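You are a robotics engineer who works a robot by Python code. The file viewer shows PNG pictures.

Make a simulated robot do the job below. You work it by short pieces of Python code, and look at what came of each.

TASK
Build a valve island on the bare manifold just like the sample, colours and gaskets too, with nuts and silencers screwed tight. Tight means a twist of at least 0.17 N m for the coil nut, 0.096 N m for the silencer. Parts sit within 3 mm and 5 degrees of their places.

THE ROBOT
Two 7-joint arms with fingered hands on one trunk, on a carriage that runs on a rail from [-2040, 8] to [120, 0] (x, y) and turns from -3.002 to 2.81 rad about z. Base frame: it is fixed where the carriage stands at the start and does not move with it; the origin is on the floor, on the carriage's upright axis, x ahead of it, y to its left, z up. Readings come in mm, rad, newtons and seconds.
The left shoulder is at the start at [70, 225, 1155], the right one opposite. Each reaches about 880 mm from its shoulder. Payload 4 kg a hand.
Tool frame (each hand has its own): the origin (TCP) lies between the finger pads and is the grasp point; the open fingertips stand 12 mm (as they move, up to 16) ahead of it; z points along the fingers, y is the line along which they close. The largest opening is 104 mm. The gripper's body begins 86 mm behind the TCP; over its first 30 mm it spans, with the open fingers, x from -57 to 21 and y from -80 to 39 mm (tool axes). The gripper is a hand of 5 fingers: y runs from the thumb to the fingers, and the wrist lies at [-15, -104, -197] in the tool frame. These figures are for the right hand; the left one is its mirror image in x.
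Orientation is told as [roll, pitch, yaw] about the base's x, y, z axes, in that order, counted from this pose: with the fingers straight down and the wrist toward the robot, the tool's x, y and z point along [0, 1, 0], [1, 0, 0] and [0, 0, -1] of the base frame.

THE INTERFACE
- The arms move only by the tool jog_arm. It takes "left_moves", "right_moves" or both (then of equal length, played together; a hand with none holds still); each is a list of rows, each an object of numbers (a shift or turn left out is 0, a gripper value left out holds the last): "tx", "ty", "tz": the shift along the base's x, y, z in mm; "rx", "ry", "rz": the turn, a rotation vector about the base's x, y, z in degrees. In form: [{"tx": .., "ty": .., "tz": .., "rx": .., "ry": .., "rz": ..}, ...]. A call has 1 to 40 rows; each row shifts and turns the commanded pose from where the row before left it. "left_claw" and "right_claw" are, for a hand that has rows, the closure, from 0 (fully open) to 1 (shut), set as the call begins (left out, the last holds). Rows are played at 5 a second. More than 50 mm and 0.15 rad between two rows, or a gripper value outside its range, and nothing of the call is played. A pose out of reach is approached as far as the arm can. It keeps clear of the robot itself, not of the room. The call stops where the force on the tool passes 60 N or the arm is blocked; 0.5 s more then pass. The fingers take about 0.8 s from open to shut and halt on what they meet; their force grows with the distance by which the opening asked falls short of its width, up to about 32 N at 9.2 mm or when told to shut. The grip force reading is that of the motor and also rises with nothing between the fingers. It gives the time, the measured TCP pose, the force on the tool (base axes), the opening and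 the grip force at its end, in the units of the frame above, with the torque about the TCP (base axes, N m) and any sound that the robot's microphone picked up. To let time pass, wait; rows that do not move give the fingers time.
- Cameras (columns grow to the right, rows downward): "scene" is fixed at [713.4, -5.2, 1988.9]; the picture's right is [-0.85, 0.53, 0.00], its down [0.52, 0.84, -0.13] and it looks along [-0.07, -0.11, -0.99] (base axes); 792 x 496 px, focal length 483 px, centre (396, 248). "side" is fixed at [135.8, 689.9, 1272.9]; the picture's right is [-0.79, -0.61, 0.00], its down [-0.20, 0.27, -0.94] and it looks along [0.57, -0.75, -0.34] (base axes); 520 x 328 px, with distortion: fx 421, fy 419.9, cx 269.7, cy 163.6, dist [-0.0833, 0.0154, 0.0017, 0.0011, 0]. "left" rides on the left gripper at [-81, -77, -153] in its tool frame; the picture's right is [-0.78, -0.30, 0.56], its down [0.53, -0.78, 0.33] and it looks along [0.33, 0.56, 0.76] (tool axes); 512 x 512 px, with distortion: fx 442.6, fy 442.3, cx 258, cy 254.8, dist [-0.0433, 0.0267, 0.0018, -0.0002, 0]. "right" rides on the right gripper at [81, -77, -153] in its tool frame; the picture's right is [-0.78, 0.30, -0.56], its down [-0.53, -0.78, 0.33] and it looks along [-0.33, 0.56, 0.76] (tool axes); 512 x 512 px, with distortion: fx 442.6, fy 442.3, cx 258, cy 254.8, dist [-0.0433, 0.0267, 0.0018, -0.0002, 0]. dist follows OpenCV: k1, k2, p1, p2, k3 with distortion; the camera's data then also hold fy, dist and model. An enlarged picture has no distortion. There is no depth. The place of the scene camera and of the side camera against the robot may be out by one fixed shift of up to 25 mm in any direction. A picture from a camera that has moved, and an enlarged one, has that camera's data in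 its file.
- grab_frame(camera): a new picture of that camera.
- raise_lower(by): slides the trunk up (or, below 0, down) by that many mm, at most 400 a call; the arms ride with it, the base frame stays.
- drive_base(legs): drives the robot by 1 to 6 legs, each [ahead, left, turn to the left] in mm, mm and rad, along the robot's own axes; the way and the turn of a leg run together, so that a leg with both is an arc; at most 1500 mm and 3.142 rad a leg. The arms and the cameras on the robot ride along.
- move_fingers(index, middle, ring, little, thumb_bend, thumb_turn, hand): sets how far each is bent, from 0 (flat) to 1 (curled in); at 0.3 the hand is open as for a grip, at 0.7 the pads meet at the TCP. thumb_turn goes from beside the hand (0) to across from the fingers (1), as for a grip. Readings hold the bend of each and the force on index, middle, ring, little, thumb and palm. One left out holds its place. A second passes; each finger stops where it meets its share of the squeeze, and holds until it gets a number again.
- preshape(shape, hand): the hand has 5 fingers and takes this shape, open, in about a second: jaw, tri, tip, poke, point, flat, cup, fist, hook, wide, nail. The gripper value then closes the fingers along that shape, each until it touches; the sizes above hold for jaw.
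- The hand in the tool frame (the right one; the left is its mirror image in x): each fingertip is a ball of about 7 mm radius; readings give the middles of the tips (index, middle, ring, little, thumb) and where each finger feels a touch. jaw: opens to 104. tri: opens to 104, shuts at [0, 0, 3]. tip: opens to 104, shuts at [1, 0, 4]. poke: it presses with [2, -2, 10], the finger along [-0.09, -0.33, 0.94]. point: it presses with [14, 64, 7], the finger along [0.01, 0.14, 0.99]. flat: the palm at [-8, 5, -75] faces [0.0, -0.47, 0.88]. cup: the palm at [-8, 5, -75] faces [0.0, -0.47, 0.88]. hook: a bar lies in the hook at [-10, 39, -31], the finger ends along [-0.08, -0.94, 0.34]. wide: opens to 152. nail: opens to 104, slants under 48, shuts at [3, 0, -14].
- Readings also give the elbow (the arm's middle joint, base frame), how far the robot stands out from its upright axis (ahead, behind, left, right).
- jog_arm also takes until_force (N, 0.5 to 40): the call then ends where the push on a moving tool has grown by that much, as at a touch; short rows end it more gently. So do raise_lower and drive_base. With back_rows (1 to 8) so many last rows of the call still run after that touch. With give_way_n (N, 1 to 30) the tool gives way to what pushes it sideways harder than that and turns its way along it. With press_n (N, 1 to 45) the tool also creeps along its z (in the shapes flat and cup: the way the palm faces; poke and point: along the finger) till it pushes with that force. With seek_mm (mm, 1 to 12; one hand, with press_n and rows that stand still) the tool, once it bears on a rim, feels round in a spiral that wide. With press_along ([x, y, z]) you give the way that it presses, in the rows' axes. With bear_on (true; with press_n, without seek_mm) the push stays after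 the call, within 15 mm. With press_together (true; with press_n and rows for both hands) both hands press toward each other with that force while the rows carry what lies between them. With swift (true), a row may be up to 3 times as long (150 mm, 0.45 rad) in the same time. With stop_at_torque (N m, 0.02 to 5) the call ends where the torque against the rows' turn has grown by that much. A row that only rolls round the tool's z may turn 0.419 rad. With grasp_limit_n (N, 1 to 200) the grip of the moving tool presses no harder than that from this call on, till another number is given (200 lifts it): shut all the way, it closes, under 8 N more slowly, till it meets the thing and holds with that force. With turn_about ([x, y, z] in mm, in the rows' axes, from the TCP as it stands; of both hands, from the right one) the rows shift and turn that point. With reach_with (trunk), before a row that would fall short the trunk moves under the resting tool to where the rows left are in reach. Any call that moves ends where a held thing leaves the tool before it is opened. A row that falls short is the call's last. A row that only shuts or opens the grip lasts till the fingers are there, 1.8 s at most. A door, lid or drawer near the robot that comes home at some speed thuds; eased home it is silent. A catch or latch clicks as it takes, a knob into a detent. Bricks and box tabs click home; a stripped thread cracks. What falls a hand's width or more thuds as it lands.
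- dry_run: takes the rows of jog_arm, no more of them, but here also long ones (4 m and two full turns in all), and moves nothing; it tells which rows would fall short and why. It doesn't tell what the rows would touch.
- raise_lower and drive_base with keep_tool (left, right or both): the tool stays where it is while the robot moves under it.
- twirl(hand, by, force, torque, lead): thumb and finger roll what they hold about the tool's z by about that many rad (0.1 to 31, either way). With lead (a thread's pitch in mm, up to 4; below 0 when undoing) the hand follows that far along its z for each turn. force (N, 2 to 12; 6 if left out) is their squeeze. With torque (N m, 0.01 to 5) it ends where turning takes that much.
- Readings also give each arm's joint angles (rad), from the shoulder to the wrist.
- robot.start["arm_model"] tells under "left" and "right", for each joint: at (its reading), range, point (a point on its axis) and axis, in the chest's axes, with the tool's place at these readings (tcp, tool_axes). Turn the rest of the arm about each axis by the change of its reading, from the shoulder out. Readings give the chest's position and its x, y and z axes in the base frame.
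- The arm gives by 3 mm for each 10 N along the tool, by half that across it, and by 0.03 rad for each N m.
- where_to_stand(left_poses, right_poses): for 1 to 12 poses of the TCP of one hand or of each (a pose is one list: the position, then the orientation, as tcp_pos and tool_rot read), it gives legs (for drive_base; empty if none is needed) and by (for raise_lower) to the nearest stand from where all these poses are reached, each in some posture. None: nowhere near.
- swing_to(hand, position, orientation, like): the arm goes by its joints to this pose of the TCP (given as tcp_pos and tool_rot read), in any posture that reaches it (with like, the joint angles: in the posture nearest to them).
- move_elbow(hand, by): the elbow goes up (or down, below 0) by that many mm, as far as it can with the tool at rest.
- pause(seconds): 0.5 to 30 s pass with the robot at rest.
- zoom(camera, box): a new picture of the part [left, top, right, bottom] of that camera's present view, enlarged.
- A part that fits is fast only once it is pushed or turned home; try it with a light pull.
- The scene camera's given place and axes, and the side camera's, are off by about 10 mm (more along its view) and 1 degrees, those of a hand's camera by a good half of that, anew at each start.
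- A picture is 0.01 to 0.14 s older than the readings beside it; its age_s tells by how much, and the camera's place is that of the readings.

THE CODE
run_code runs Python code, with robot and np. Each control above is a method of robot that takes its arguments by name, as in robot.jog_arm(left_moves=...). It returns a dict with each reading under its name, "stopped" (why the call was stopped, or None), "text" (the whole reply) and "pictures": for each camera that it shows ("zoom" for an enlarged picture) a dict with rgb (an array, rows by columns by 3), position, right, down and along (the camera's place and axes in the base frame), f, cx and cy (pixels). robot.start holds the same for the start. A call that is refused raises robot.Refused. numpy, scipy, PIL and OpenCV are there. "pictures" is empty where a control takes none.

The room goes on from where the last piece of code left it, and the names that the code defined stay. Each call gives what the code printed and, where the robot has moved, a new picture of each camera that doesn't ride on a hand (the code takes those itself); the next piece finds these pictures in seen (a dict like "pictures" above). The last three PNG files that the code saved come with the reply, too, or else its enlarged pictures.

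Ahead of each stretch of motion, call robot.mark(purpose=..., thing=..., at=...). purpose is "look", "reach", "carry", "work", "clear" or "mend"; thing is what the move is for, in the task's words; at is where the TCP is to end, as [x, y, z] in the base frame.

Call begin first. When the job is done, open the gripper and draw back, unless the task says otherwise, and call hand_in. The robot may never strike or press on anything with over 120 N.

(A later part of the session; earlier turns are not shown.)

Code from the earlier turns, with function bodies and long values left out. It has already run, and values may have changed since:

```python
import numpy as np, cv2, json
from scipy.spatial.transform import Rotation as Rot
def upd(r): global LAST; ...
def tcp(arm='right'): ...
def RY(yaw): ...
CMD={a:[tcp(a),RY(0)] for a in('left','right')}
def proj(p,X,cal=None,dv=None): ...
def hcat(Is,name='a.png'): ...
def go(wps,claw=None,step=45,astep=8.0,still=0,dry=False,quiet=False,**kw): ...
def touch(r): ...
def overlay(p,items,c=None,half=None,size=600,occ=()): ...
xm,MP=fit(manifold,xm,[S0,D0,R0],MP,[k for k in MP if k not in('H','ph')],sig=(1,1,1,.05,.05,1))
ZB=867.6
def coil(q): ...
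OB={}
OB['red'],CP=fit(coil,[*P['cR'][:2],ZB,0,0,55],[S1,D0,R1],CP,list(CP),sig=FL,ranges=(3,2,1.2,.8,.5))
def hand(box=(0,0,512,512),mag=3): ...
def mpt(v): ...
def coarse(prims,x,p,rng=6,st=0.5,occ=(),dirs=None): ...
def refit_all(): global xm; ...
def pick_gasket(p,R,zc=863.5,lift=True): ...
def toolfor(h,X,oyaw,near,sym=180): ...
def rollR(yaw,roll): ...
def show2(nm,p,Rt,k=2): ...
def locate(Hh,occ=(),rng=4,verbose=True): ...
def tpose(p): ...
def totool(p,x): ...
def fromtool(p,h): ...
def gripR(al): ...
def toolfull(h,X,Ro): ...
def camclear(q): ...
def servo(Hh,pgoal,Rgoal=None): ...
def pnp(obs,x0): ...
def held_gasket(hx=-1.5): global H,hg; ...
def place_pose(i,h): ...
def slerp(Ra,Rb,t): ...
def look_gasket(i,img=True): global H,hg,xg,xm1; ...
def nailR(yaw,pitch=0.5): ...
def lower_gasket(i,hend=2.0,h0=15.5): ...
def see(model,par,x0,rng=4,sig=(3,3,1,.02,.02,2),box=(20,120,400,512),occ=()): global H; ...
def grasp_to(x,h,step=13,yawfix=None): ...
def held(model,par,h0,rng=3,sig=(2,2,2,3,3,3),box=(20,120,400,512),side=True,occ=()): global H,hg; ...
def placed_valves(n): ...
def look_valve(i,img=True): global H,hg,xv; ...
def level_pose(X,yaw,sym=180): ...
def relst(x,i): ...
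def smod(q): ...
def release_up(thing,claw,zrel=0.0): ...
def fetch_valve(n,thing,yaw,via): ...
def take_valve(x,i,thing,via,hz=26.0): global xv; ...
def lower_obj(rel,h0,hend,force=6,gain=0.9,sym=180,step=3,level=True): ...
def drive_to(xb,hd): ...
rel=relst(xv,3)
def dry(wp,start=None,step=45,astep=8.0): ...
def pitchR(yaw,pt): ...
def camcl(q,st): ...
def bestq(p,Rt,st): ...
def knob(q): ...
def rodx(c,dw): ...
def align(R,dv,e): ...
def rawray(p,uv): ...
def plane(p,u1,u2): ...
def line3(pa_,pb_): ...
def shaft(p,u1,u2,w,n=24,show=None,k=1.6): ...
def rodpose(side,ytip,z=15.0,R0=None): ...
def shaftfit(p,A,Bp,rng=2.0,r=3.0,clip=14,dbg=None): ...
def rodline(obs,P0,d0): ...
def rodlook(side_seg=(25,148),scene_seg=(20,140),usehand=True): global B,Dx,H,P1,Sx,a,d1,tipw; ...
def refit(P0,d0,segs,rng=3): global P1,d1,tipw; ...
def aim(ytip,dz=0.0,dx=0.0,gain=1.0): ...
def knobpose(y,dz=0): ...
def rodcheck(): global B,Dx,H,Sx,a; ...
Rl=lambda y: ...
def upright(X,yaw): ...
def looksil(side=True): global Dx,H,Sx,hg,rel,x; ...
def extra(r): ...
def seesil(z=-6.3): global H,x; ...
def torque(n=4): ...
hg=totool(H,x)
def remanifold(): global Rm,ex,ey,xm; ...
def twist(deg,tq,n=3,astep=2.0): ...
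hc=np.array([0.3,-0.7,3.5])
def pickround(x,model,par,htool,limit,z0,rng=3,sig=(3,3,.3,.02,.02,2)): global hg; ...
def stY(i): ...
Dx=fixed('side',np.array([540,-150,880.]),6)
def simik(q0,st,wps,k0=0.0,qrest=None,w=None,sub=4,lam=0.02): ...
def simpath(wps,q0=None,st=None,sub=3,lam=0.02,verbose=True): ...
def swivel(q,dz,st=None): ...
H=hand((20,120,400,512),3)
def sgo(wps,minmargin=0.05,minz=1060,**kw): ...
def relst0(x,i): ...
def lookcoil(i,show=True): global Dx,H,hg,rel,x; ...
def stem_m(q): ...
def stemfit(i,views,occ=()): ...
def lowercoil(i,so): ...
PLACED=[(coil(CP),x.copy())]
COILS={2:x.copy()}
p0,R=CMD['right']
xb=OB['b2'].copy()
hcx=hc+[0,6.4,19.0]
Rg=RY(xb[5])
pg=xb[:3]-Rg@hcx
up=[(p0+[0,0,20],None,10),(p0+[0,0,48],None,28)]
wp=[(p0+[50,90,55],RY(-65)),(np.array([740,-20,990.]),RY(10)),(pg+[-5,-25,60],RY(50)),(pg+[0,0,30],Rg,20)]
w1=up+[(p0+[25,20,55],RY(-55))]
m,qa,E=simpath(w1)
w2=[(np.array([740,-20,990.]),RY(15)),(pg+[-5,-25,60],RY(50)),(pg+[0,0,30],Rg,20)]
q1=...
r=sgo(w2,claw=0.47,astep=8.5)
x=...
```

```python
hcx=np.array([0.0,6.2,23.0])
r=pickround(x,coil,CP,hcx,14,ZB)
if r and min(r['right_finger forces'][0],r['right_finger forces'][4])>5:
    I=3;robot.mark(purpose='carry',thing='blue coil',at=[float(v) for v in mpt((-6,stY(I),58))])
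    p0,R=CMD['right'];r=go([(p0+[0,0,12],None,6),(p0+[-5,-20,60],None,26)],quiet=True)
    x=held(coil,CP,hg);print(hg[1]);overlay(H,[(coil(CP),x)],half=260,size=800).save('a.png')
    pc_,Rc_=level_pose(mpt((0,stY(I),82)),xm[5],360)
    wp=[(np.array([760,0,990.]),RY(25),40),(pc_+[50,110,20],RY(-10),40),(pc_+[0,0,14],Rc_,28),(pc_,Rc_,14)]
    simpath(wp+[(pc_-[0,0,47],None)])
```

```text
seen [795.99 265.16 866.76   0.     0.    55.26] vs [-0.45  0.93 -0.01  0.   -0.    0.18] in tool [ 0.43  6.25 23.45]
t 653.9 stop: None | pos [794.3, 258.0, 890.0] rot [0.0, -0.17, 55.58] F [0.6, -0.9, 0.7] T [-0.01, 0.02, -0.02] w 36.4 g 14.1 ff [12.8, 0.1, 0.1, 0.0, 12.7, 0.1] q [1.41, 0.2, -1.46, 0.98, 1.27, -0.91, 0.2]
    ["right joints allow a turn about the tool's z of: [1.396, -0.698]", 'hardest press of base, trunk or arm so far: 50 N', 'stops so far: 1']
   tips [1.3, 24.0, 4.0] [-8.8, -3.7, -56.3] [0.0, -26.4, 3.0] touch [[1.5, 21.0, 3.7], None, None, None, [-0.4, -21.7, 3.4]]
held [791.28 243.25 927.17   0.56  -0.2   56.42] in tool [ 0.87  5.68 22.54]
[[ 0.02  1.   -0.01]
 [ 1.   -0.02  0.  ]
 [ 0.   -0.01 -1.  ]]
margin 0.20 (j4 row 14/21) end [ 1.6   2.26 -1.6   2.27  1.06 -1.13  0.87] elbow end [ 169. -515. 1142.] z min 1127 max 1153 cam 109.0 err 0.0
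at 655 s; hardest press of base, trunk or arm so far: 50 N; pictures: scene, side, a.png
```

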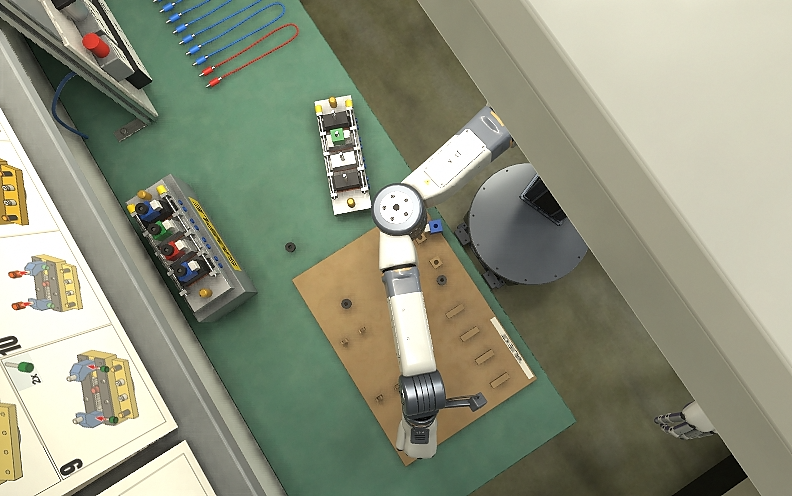

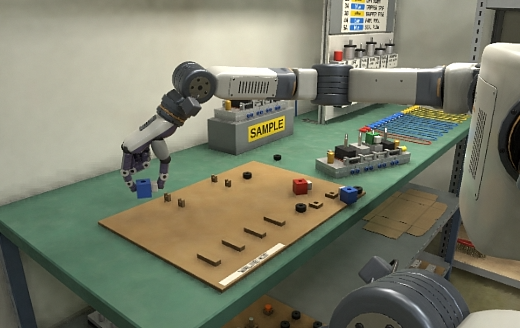

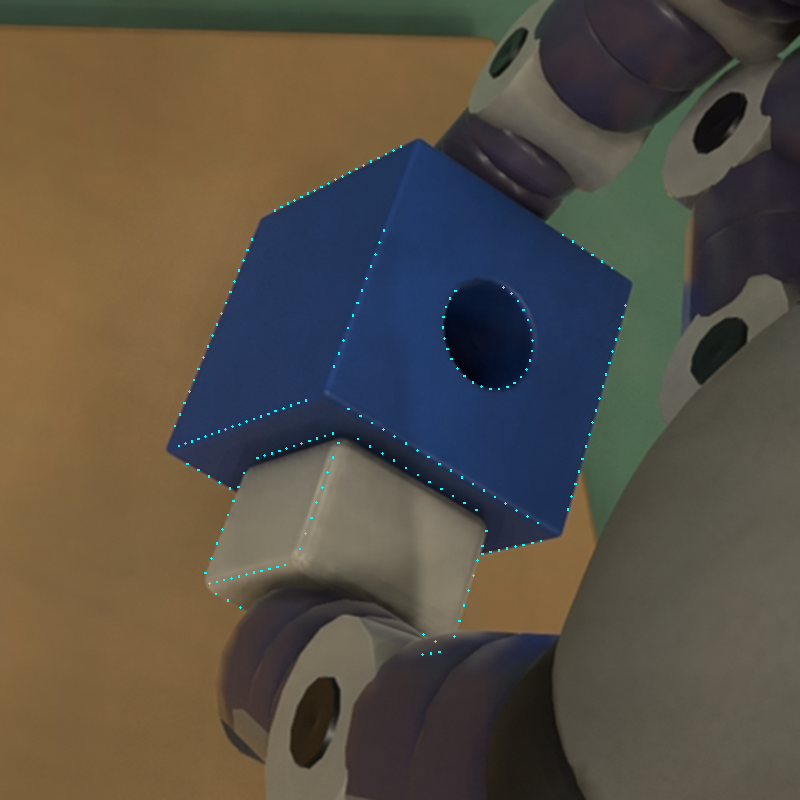

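```python
r=sgo(wp,astep=7)
if r and not r['stopped']:
    lookcoil(I);so=stemfit(I,[H,Dx],[(coil(CP),x)]+PLACED);print('stem',so)
    if np.abs(so-rel[:2]).max()<3.5 and abs(rel[2]-82)<3:
        r=lowercoil(I,so);lookcoil(I)
```

```text
margin 0.20 (j4 row 14/19) end [ 1.6   2.25 -1.44  2.27  1.19 -1.25  0.81] elbow end [ 173. -516. 1145.] z min 1127 max 1153 cam 109.0 err 0.0
t 660.4 stop: None | pos [577.2, -449.2, 992.8] rot [-0.97, -0.46, -22.92] F [-0.3, 1.4, -1.4] T [-0.01, 0.03, 0.05] w 36.6 g 14.3 ff [12.6, 0.0, 0.0, 0.0, 12.6, 0.0] q [1.63, 2.25, -1.45, 2.27, 1.18, -1.27, 0.81]
    ["right joints allow a turn about the tool's z of: [2.967, -2.618]", 'hardest press of base, trunk or arm so far: 50 N', 'stops so far: 1']
   elbow [171.9, -517.1, 1139.6] dq 0.03
rel [-0.22 -0.48 80.11  0.09  0.51 -0.93] in tool [ 1.39  5.5  24.43] shift [ 0.5  -0.75  1.64]
stem [0.65 0.37]
t 664.0 stop: stopped in row 15 (right hand): the force on the tool changed by as much as was asked; the commanded pose now lies on the row's line, as far along as the tool got | pos [578.5, -448.4, 947.5] rot [-0.52, -0.57, -21.83] F [0.1, 0.1, 0.9] T [0.0, -0.01, -0.01] w 36.2 g 14.0 ff [13.3, 0.0, 0.0, 0.1, 13.0, 0.0] q [1.62, 2.26, -1.6, 2.27, 1.08, -1.14, 0.84]
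rel [ 0.68  1.01 34.99 -0.    0.06 -0.24] in tool [ 1.39  5.51 23.92] shift [ 0.23 -0.3  -1.17]
at 664 s; hardest press of base, trunk or arm so far: 50 N; pictures: scene, side, a.png
```

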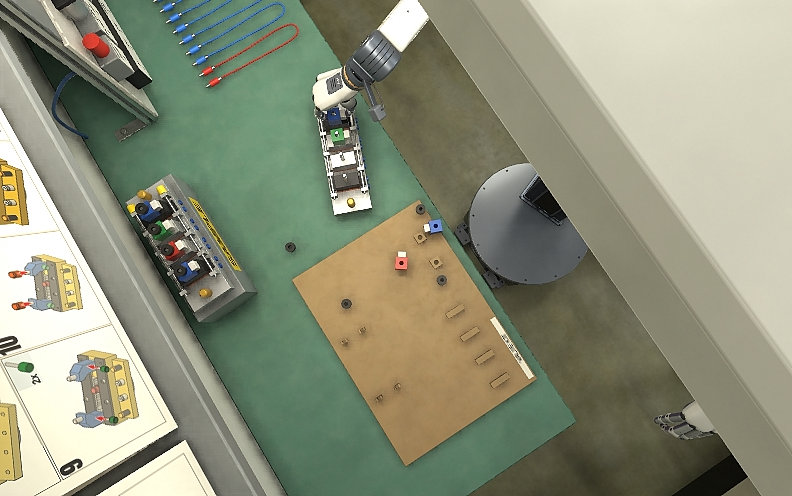

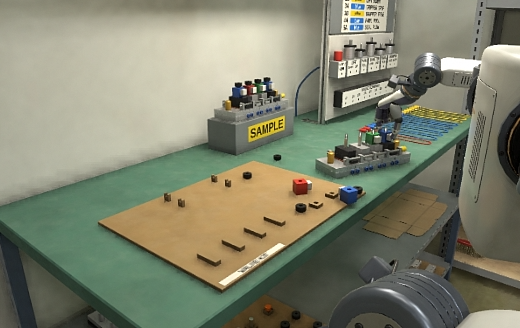

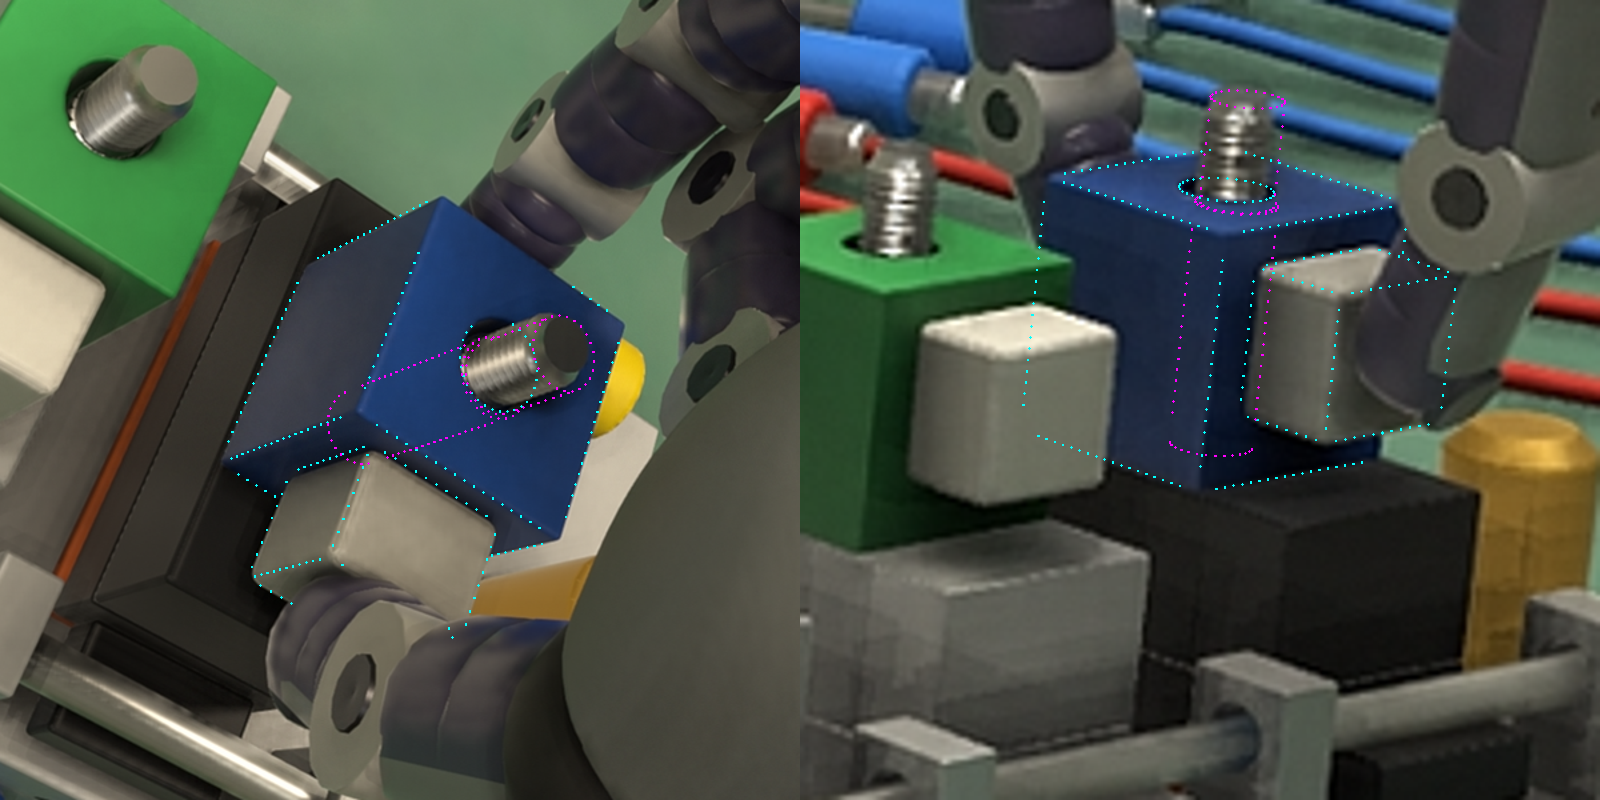

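```python
PLACED.append((coil(CP),x.copy()));COILS[3]=x.copy()
p0,R=CMD['right'];xr=OB['red'].copy();xr[2]=ZB;xr[3:5]=0;Rg=RY(xr[5]);pg=xr[:3]-Rg@hcx
up=[(p0+[0,0,20],None,10),(p0+[0,0,48],None,28)]
w2=[(np.array([640,-250,995.]),RY(15)),(pg+[0,-15,65],RY(48)),(pg+[0,0,30],Rg,20)]
m,q1,E=simpath(up+w2+[(pg,None)])
pp=mpt((0,stY(1),82))-RY(xm[5])@hcx
m,q2,E=simpath([(pg+[0,-10,70],None),(pp+[15,70,20],RY(-5)),(pp+[0,0,12],RY(xm[5])),(pp-[0,0,47],None),(pp+[0,0,2],None)],q1)
xb=OB['b1'].copy();xb[2]=ZB;xb[3:5]=0;Rb=RY(xb[5]);pb=xb[:3]-Rb@hcx
m,q3,E=simpath([(np.array([610,-230,995.]),RY(65)),(pb+[10,-10,65],RY(145)),(pb,Rb)],q2)
pp=mpt((0,stY(0),82))-RY(xm[5])@hcx
m,q4,E=simpath([(pb+[5,-5,70],None),(np.array([620,-210,1000.]),RY(65)),(pp+[0,0,12],RY(xm[5])),(pp-[0,0,47],None),(pp+[0,0,2],None)],q3)
```

```text
margin 0.18 (j4 row 5/14) end [ 1.42  1.39 -1.61  2.24  1.2  -0.82  0.38] elbow end [ 452. -471. 1133.] z min 1132 max 1147 cam 109.0 err 0.0
margin 0.13 (j4 row 8/17) end [ 1.63  1.97 -1.43  2.36  1.11 -1.43  1.12] elbow end [ 265. -528. 1142.] z min 1140 max 1147 cam 109.0 err 0.0
margin 0.15 (j4 row 1/23) end [ 1.53  1.2  -1.71  2.07  2.12 -1.43 -1.63] elbow end [ 502. -431. 1137.] z min 1136 max 1152 cam 64.0 err 0.0
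margin 0.13 (j4 row 27/29) end [ 1.66  1.8  -1.47  2.37  1.08 -1.53  1.27] elbow end [ 324. -523. 1143.] z min 1137 max 1155 cam 109.0 err 0.0
at 664 s; hardest press of base, trunk or arm so far: 50 N; pictures: none, as the robot has not moved
```

```python
robot.mark(purpose='clear',thing='blue coil',at=[float(v) for v in up[-1][0]])
r=go([],still=2,claw=0.50,grasp_limit_n=200,quiet=True)
r=go(up,quiet=True)
robot.mark(purpose='reach',thing='red coil',at=[float(v) for v in pg])
r=sgo(w2,claw=0.46,astep=8.5)
if r and not r['stopped']:
    x=see(coil,CP,xr,rng=4,sig=(3,3,.3,.02,.02,2));I0=overlay(H,[(coil(CP),x)],half=300,size=700)
    if np.abs(x-xr)[:2].max()<3:
        r=pickround(x,coil,CP,hcx,14,ZB)
        if r and min(r['right_finger forces'][0],r['right_finger forces'][4])>5:
            I=1;robot.mark(purpose='carry',thing='red coil',at=[float(v) for v in mpt((-6,stY(I),58))])
            p0,R=CMD['right'];r=go([(p0+[0,0,12],None,6),(p0+[0,-15,65],None,28)],quiet=True)
            x=held(coil,CP,hg);print(hg[1]);hcat([I0,overlay(H,[(coil(CP),x)],half=260,size=700)],'a.png')
```

```text
margin 0.18 (j4 row 3/11) end [ 1.46  1.4  -1.55  2.26  1.29 -0.9   0.35] elbow end [ 450. -472. 1138.] z min 1137 max 1148 cam 109.0 err 0.0
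t 669.3 stop: None | pos [632.9, -86.6, 922.4] rot [-0.17, 0.23, 53.74] F [0.1, -0.7, -0.8] T [0.0, 0.0, 0.0] w 54.9 g 0.1 ff [0.0, 0.0, 0.0, 0.0, 0.1, 0.0] q [1.44, 1.39, -1.53, 2.25, 1.29, -0.9, 0.35]
    ["right joints allow a turn about the tool's z of: [2.269, -3.491]", 'hardest press of base, trunk or arm so far: 50 N', 'stops so far: 1']
   elbow [457.1, -470.2, 1138.0] dq 0.02
seen [635.16 -83.66 867.81   0.    -0.    53.63] vs [ 0.18 -1.07  0.21  0.   -0.    0.02] in tool [-0.86  3.2  54.23]
seen [635.29 -83.75 866.92   0.01   0.    53.51] vs [ 0.13 -0.09 -0.89  0.    0.   -0.12] in tool [-1.27  7.51 23.13]
t 673.4 stop: None | pos [633.4, -87.4, 889.6] rot [-0.17, 0.11, 53.74] F [0.2, -0.4, -0.2] T [0.0, 0.01, 0.0] w 34.4 g 14.1 ff [12.7, 0.1, 0.0, 0.0, 12.6, 0.0] q [1.37, 1.39, -1.57, 2.24, 1.2, -0.83, 0.37]
    ["right joints allow a turn about the tool's z of: [2.269, -3.491]", 'hardest press of base, trunk or arm so far: 50 N', 'stops so far: 1']
   tips [-0.2, 24.2, 3.3] [-9.2, -2.3, -54.1] [0.5, -26.0, 2.3] touch [[0.3, 20.5, 4.2], None, None, None, [-0.5, -20.7, 3.4]]
held [635.53 -99.04 930.66  -0.34   0.55  53.1 ] in tool [ 1.03  5.64 23.33]
[[-0.01  1.    0.  ]
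 [ 1.    0.01  0.01]
 [ 0.01  0.   -1.  ]]
at 675 s; hardest press of base, trunk or arm so far: 50 N; pictures: scene, side, a.png
```

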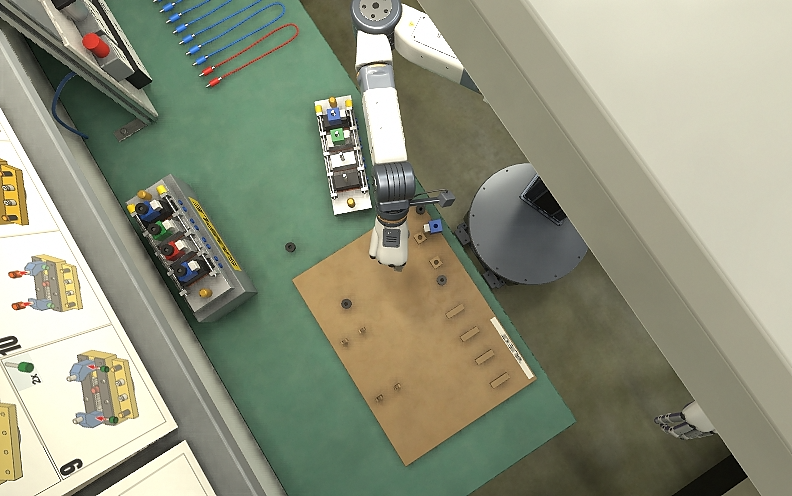

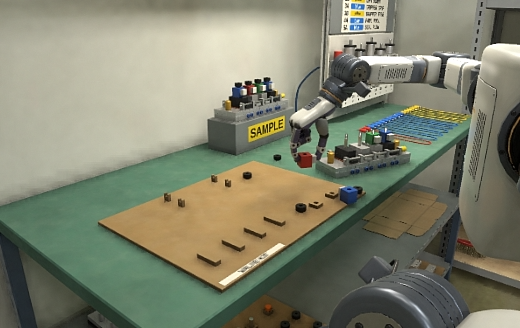

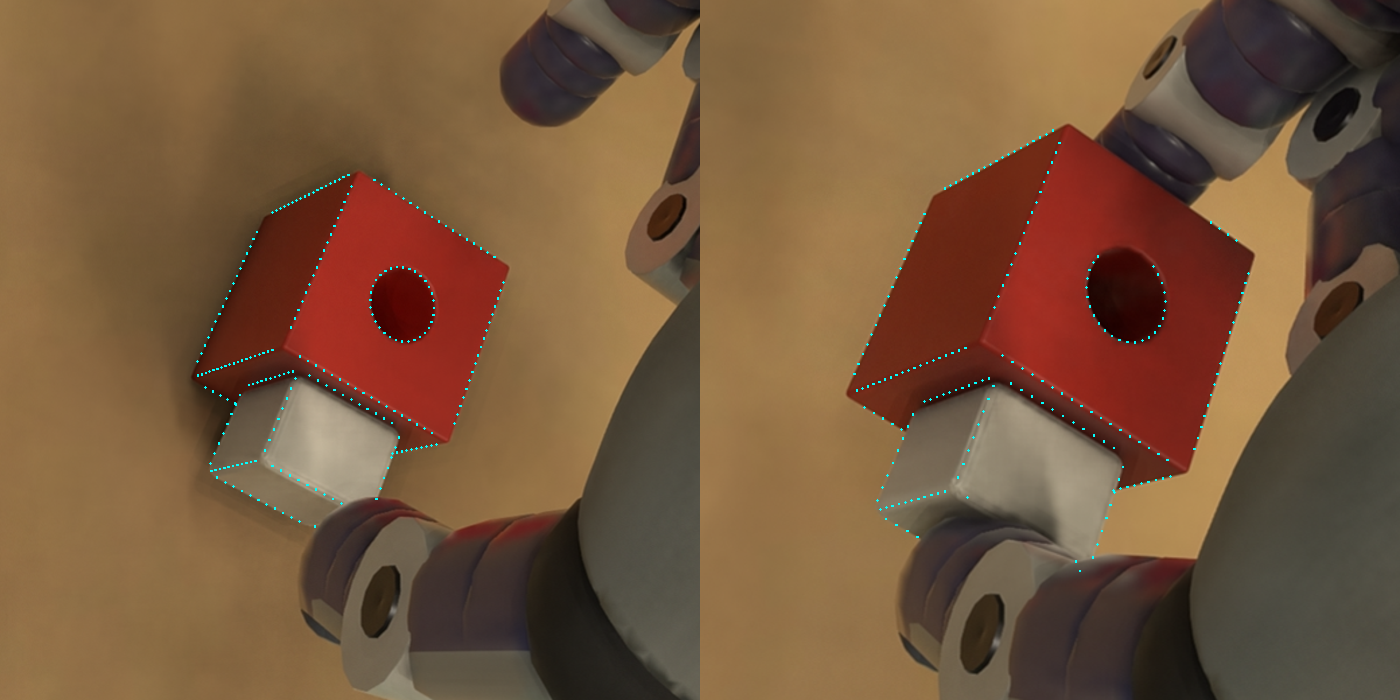

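```python
pc_,Rc_=level_pose(mpt((0,stY(I),83)),xm[5],360)
wp=[(pc_+[12,150,12],RY(25),35),(pc_+[5,40,18],RY(-12),35),(pc_+[0,0,13],Rc_,22),(pc_,Rc_,13)]
r=sgo(wp,astep=7)
if r and not r['stopped']:
    lookcoil(I);so=stemfit(I,[H,Dx],[(coil(CP),x)]+PLACED);print('stem',so)
    if np.abs(so-rel[:2]).max()<3.5 and abs(rel[2]-82)<3:
        r=lowercoil(I,so);lookcoil(I)
```

```text
margin 0.13 (j4 row 7/12) end [ 1.55  1.99 -1.38  2.36  1.11 -1.38  1.13] elbow end [ 259. -528. 1154.] z min 1147 max 1154 cam 109.0 err 0.0
t 678.1 stop: None | pos [612.2, -354.8, 995.7] rot [0.0, -0.06, -21.6] F [0.2, 0.2, -0.7] T [0.01, -0.03, 0.0] w 34.8 g 14.2 ff [13.1, 0.0, 0.1, 0.0, 13.0, 0.0] q [1.61, 1.98, -1.41, 2.36, 1.12, -1.43, 1.12]
    ["right joints allow a turn about the tool's z of: [0.698, -2.793]", 'hardest press of base, trunk or arm so far: 50 N', 'stops so far: 1']
   elbow [263.8, -528.7, 1146.2] dq 0.07
rel [-2.69 -0.33 84.75 -1.1   0.35  0.88] in tool [ 0.58  5.16 22.56] shift [-0.1  -1.01  1.18]
stem [-0.65  0.32]
t 682.0 stop: stopped in row 16 (right hand): the force on the tool changed by as much as was asked; the commanded pose now lies on the row's line, as far along as the tool got | pos [614.5, -354.0, 946.8] rot [0.0, -0.11, -22.23] F [0.0, -1.1, 1.1] T [-0.02, -0.04, 0.05] w 34.1 g 13.9 ff [13.4, 0.1, 0.0, 0.1, 13.4, 0.0] q [1.54, 1.98, -1.56, 2.37, 0.97, -1.29, 1.22]
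rel [-0.78  1.31 35.11 -0.82 -0.07 -0.04] in tool [ 0.71  5.29 22.4 ] shift [ 0.31 -0.1  -0.62]
at 682 s; hardest press of base, trunk or arm so far: 50 N; pictures: scene, side, a.png
```

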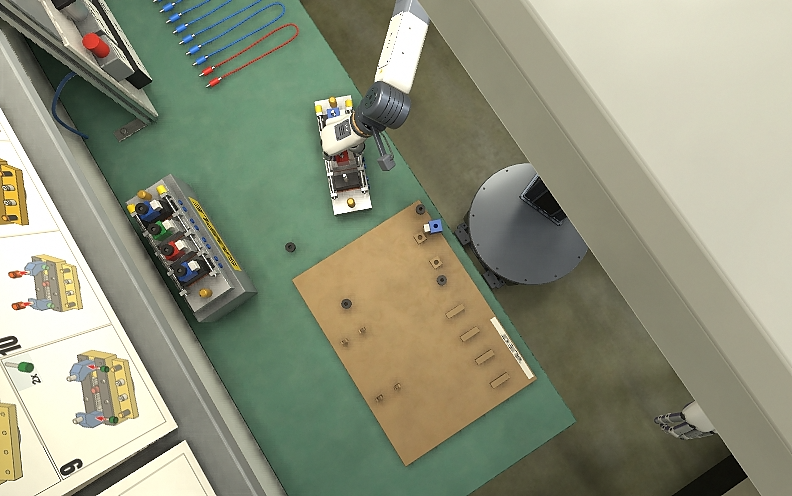

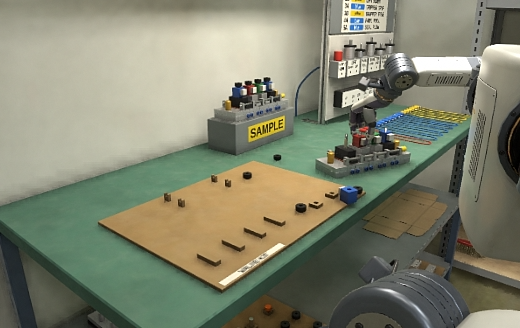

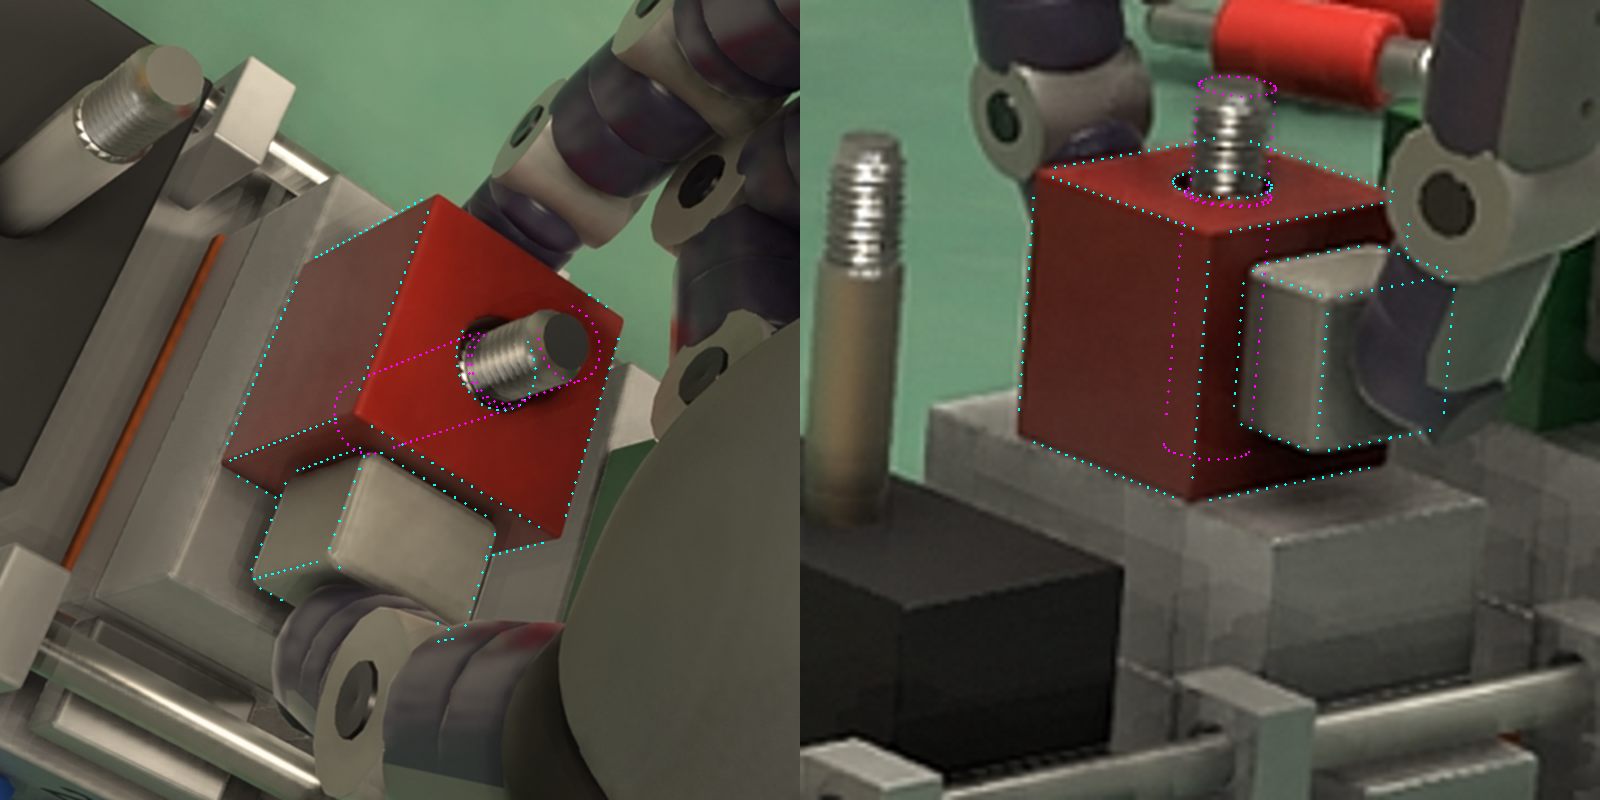

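```python
PLACED.append((coil(CP),x.copy()));COILS[1]=x.copy()
p0,R=CMD['right'];xb=OB['b1'].copy();xb[2]=ZB;xb[3:5]=0;Rg=RY(xb[5]);pg=xb[:3]-Rg@hcx
up=[(p0+[0,0,20],None,10),(p0+[0,0,50],None,30)]
w2=[(np.array([600,-230,995.]),RY(65)),(pg+[10,-12,65],RY(147)),(pg+[0,0,30],Rg,20)]
simpath(up+w2+[(pg,None)])
robot.mark(purpose='clear',thing='red coil',at=[float(v) for v in up[-1][0]])
r=go([],still=2,claw=0.50,grasp_limit_n=200,quiet=True)
r=go(up,quiet=True)
robot.mark(purpose='reach',thing='blue coil',at=[float(v) for v in pg])
r=sgo(w2,claw=0.46,astep=8.5)
if r and not r['stopped']:
    x=see(coil,CP,xb,rng=4,sig=(3,3,.3,.02,.02,2));overlay(H,[(coil(CP),x)],half=300,size=800).save('a.png')
```

```text
margin 0.14 (j4 row 1/27) end [ 1.51  1.2  -1.68  2.07  2.12 -1.44 -1.63] elbow end [ 501. -431. 1134.] z min 1134 max 1150 cam 63.0 err 0.0
margin 0.15 (j4 row 1/24) end [ 1.54  1.21 -1.63  2.08  2.17 -1.5  -1.59] elbow end [ 499. -433. 1141.] z min 1140 max 1149 cam 57.0 err 0.0
t 689.6 stop: None | pos [526.6, -115.5, 919.4] rot [-0.06, -0.11, 157.68] F [-0.4, 0.1, -0.8] T [-0.03, 0.01, 0.01] w 55.9 g 0.0 ff [0.0, 0.0, 0.1, 0.0, 0.0, 0.0] q [1.56, 1.21, -1.64, 2.08, 2.18, -1.5, -1.59]
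    ["right joints allow a turn about the tool's z of: [1.571, -2.094]", 'hardest press of base, trunk or arm so far: 50 N', 'stops so far: 1']
   elbow [495.5, -434.9, 1142.1] dq 0.01
seen [ 520.29 -112.92  866.98   -0.      0.    157.56] vs [-0.48 -0.55 -0.62 -0.    0.   -0.17] in tool [ 0.91  5.82 53.12]
at 690 s; hardest press of base, trunk or arm so far: 50 N; pictures: scene, side, a.png
```

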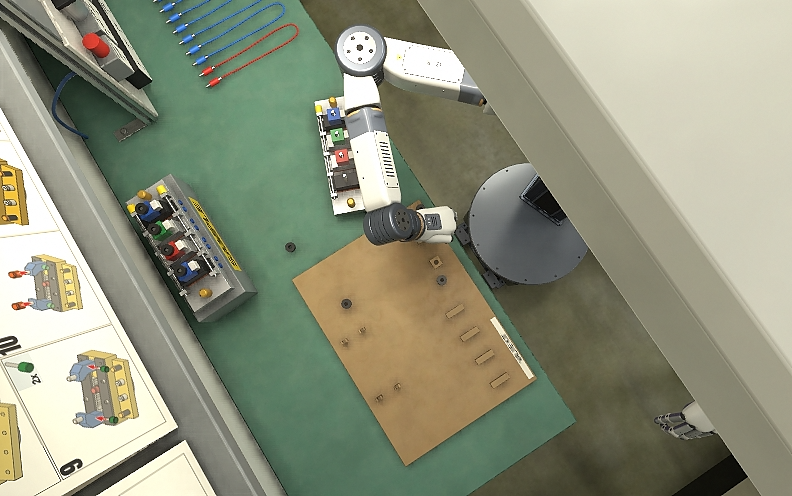

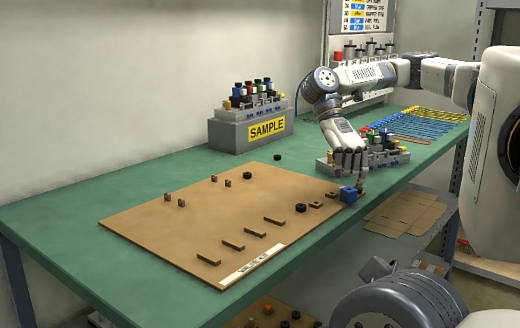

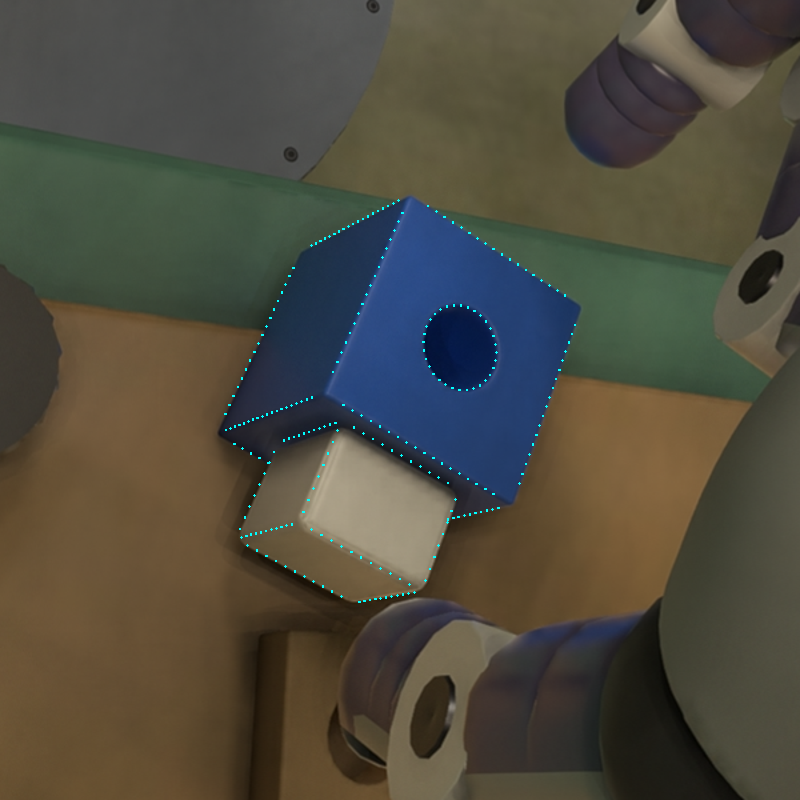

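```python
print(x, tcp(), OB)
```

```text
[ 520.29 -112.92  866.98   -0.      0.    157.56] [ 526.6 -115.5  919.4] {'gA': array([801.25,  36.67, 867.47,  -0.37,   0.07,  93.88]), 'gB': array([ 552.28, -238.77,  859.5 ,    0.  ,    0.  , -157.06]), 'gC': array([546.45, 154.58, 867.53,  -0.62,   0.07,  48.74]), 'gD': array([531.59, 203.64, 867.51,  -0.61,   0.1 ,  62.65]), 'K2': array([666.85, 232.3 , 867.26,  -0.26,  -0.1 ,  86.47]), 'G2': array([946.04,  44.32, 859.08,  -0.04,  -0.08,   4.77]), 'K1': array([721.42,  85.97, 867.31,  -0.81,  -0.07,  41.43]), 'G1': array([ 868.65, -118.48,  867.07,    0.06,    0.05,  -31.62]), 'red': array([634.98, -82.6 , 867.41,  -0.1 ,  -0.48,  53.61]), 'b2': array([796.95, 264.66, 867.34,  -0.29,   0.03,  55.79]), 'b1': array([ 520.76, -112.37,  867.36,   -0.11,    0.06,  157.74]), 'green': array([990.04, -64.62, 859.38,  -0.18,  -0.08, 118.32]), 'nutV': array([792.91, -73.45, 867.48,  -0.11,   0.2 ,   0.  ]), 'nutG': array([ 835.27, -259.71,  859.52,   -0.74,   -0.24,   -0.  ]), 'nutM': array([576.04,   0.32, 867.6 ,  -0.08,  -0.01,  -0.  ]), 'nutE': array([ 525.54, -167.73,  867.61,   -0.72,    0.65,    0.  ]), 'silV': array([746.91, -63.97, 867.78,   0.13,  -0.46,   0.01]), 'silE': array([530.25,  28.5 , 867.73,  -0.04,  -0.16,  -0.  ]), 'rod1': array([ 756.45, -144.9 ,  876.37,   -3.51,    0.  , -174.5 ]), 'rod2': array([625.33, 156.93, 876.33,  -1.57,  -0.  ,   2.5 ])}
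at 690 s; hardest press of base, trunk or arm so far: 50 N; pictures: none, as the robot has not moved
```

```python
print(hcx)
robot.mark(purpose="reach",thing="blue coil for station 1",at=[520,-113,890])
r=pickround(x,coil,CP,hcx,14,ZB)
Hh=hand((20,120,400,512),3)
hcat([overlay(Hh,[(coil(CP),fromtool(Hh,hg))],c=proj(Hh,fromtool(Hh,hg)[:3]+[0,0,10])[0],half=400,size=800)],'a.png')
```

```text
[ 0.   6.2 23. ]
seen [ 520.85 -113.12  866.91    0.      0.01  157.56] vs [ 0.56 -0.21 -0.07  0.    0.   -0.  ] in tool [ 1.    5.6  22.36]
t 693.1 stop: None | pos [527.4, -114.9, 887.7] rot [-0.11, 0.0, 157.62] F [0.3, 0.0, 0.4] T [0.0, -0.01, 0.02] w 35.4 g 13.9 ff [12.8, 0.1, 0.0, 0.1, 12.9, 0.0] q [1.49, 1.21, -1.66, 2.06, 2.12, -1.44, -1.62]
    ["right joints allow a turn about the tool's z of: [1.571, -2.094]", 'hardest press of base, trunk or arm so far: 50 N', 'stops so far: 1']
   tips [-0.6, 22.6, 4.3] [-8.7, -3.1, -54.2] [-0.2, -27.8, 2.9] touch [[0.7, 18.8, 3.7], None, None, None, [-0.1, -22.5, 2.8]]
at 693 s; hardest press of base, trunk or arm so far: 50 N; pictures: scene, side, a.png
```

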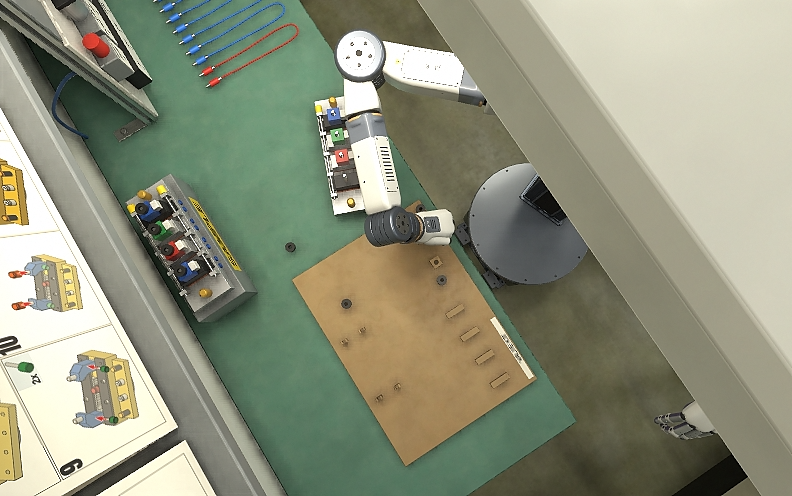

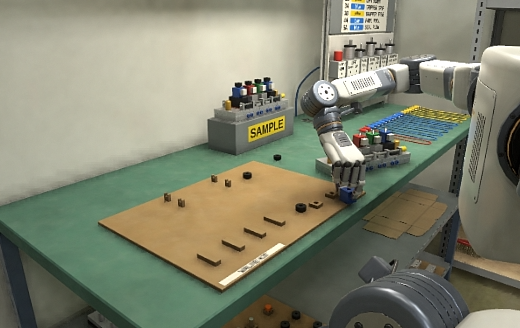

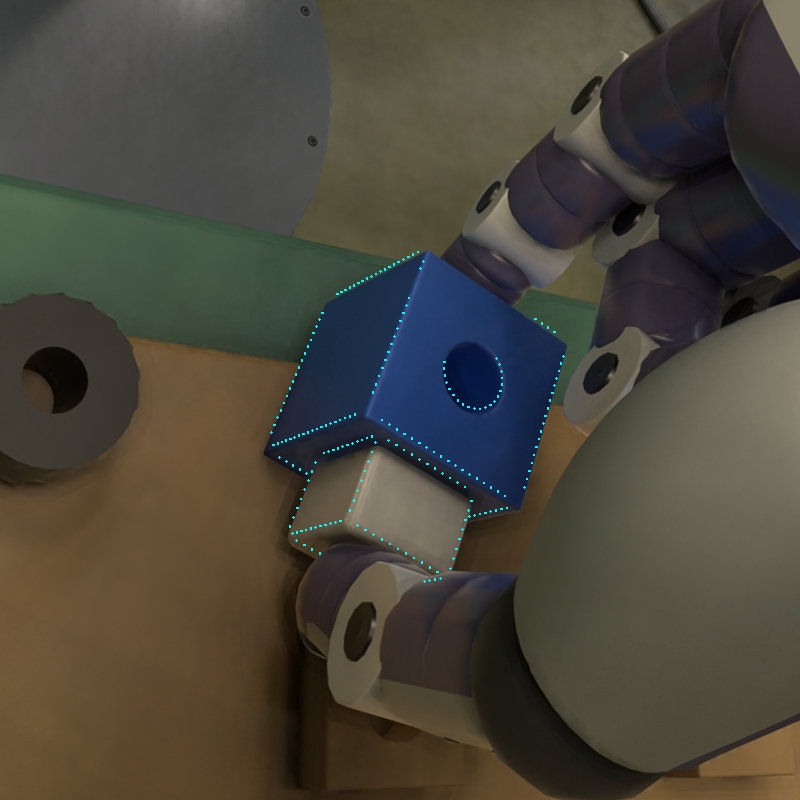

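```python
I=0
p0,R0=CMD['right']
pc_,Rc_=level_pose(mpt((0,stY(0),83)),xm[5],360)
print(p0,pc_,Rot.from_matrix(Rc_).as_euler('xyz',degrees=True))
import inspect
def yawof(R): 
    return np.degrees(np.arctan2(R[1,1],R[0,1]))
print(yawof(R0),yawof(Rc_))
wps=[(p0+[0,0,35],R0),(p0+[12,-8,80],RY(145)),(np.array([620,-210,1000.]),RY(65)),(pc_+[0,8,16],RY(-8)),(pc_+[0,0,10],Rc_),(pc_,Rc_)]
m,q,E=simpath(wps)
```

```text
[ 526.3  -115.59  890.48] [ 632.81 -307.8   994.9 ] [179.8   -0.07  68.  ]
157.73639575291014 -21.996677510706885
margin 0.15 (j4 row 26/26) end [ 1.62  1.81 -1.43  2.37  1.08 -1.53  1.27] elbow end [ 323. -523. 1144.] z min 1138 max 1151 cam 109.0 err 0.0
at 693 s; hardest press of base, trunk or arm so far: 50 N; pictures: none, as the robot has not moved
```

```python
robot.mark(purpose="carry",thing="blue coil for station 1",at=list(map(float,pc_-[0,0,48])))
r=sgo(wps,astep=7)
lookcoil(0)
```

```text
margin 0.15 (j4 row 26/26) end [ 1.62  1.81 -1.43  2.37  1.08 -1.53  1.27] elbow end [ 323. -523. 1144.] z min 1138 max 1151 cam 109.0 err 0.0
t 699.3 stop: None | pos [633.0, -307.3, 994.1] rot [0.0, -0.4, -22.12] F [0.7, -0.5, -0.4] T [0.01, 0.0, 0.0] w 35.3 g 13.9 ff [12.9, 0.1, 0.0, 0.1, 12.9, 0.1] q [1.58, 1.8, -1.39, 2.37, 1.08, -1.52, 1.29]
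    ["right joints allow a turn about the tool's z of: [0.524, -4.189]", 'hardest press of base, trunk or arm so far: 50 N', 'stops so far: 1']
   elbow [323.6, -522.1, 1146.8] dq 0.04
rel [-1.97  0.82 84.66 -0.13 -0.14  0.18] in tool [ 0.4   4.93 22.08] shift [-0.12  0.45  1.7 ]
at 699 s; hardest press of base, trunk or arm so far: 50 N; pictures: scene, side, a.png
```

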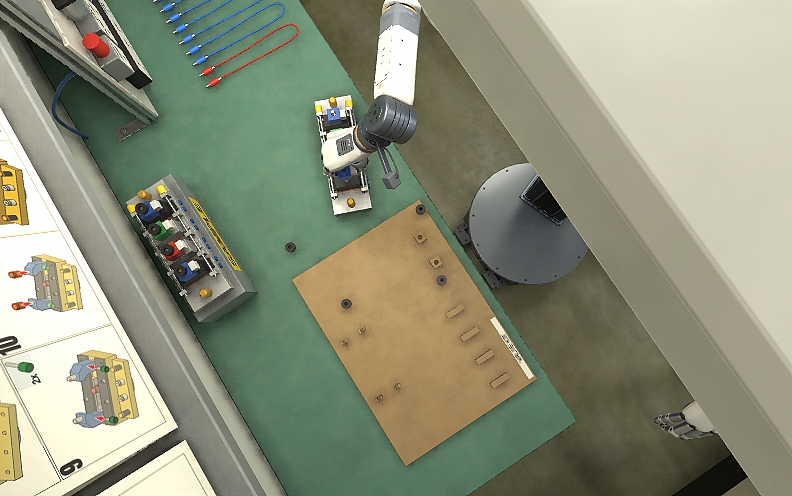

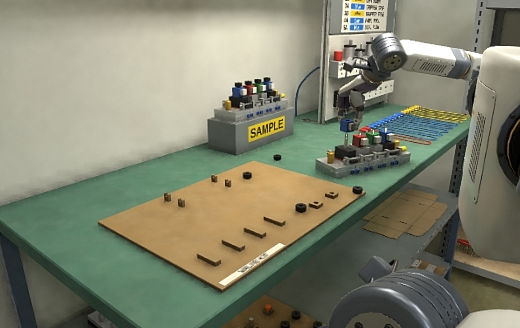

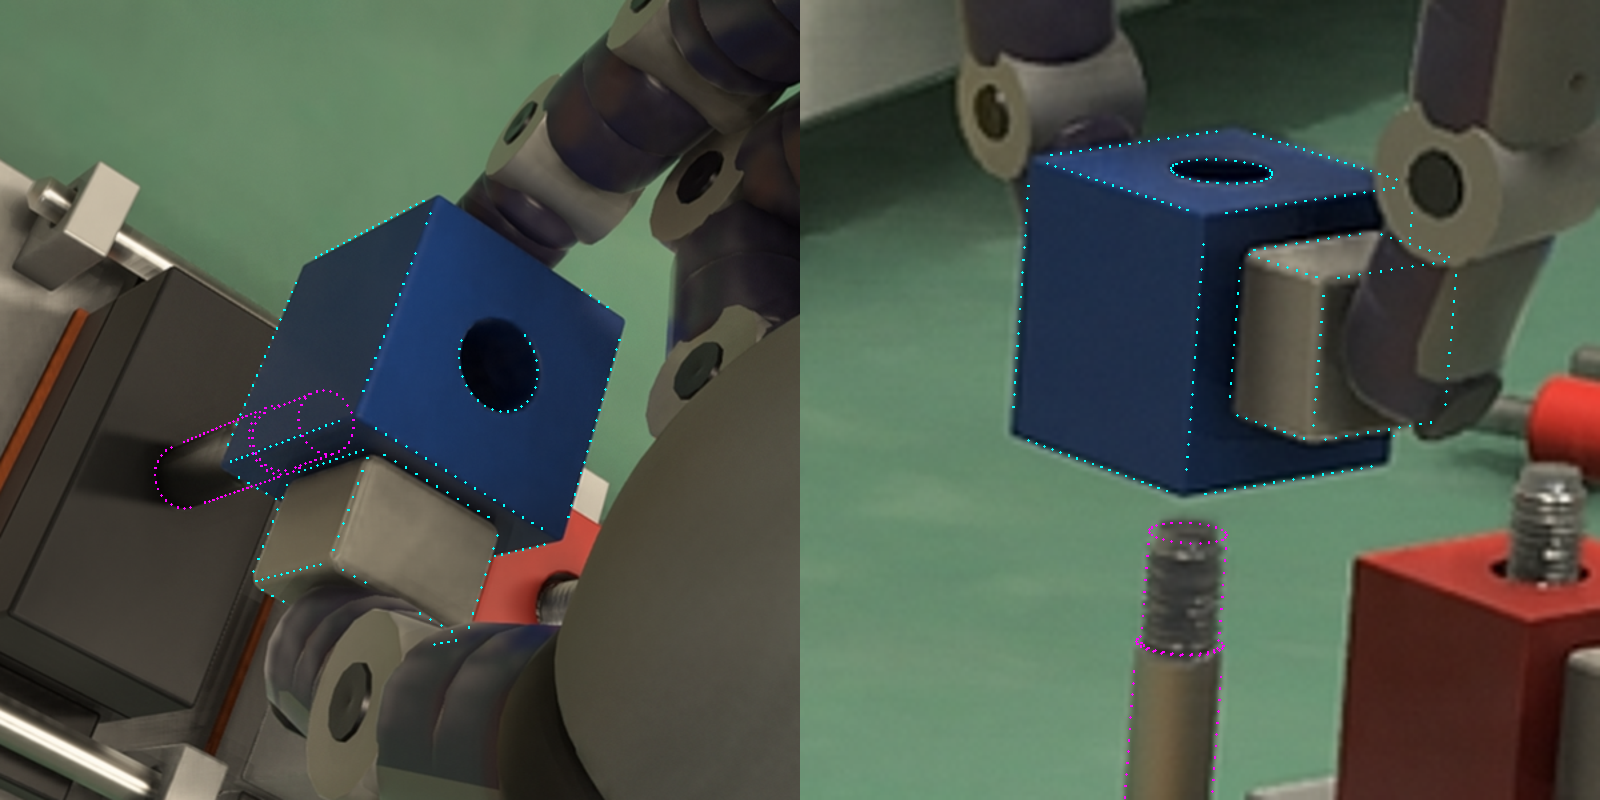

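```python
so=stemfit(0,[H,Dx],[(coil(CP),x)]+PLACED);print(so)
r=lowercoil(0,so)
lookcoil(0)
```

```text
[-0.03  0.07]
t 703.1 stop: stopped in row 16 (right hand): the force on the tool changed by as much as was asked; the commanded pose now lies on the row's line, as far along as the tool got | pos [634.5, -309.9, 945.9] rot [-0.06, -0.29, -22.06] F [-0.6, -0.9, 0.6] T [0.01, 0.04, -0.02] w 35.7 g 14.2 ff [13.6, 0.1, 0.0, 0.1, 13.4, 0.0] q [1.48, 1.82, -1.5, 2.37, 0.94, -1.39, 1.36]
rel [ 0.27 -0.11 34.99  0.03 -0.04  0.6 ] in tool [ 0.63  4.78 21.74] shift [-0.21 -0.46 -0.47]
at 703 s; hardest press of base, trunk or arm so far: 50 N; pictures: scene, side, a.png
```

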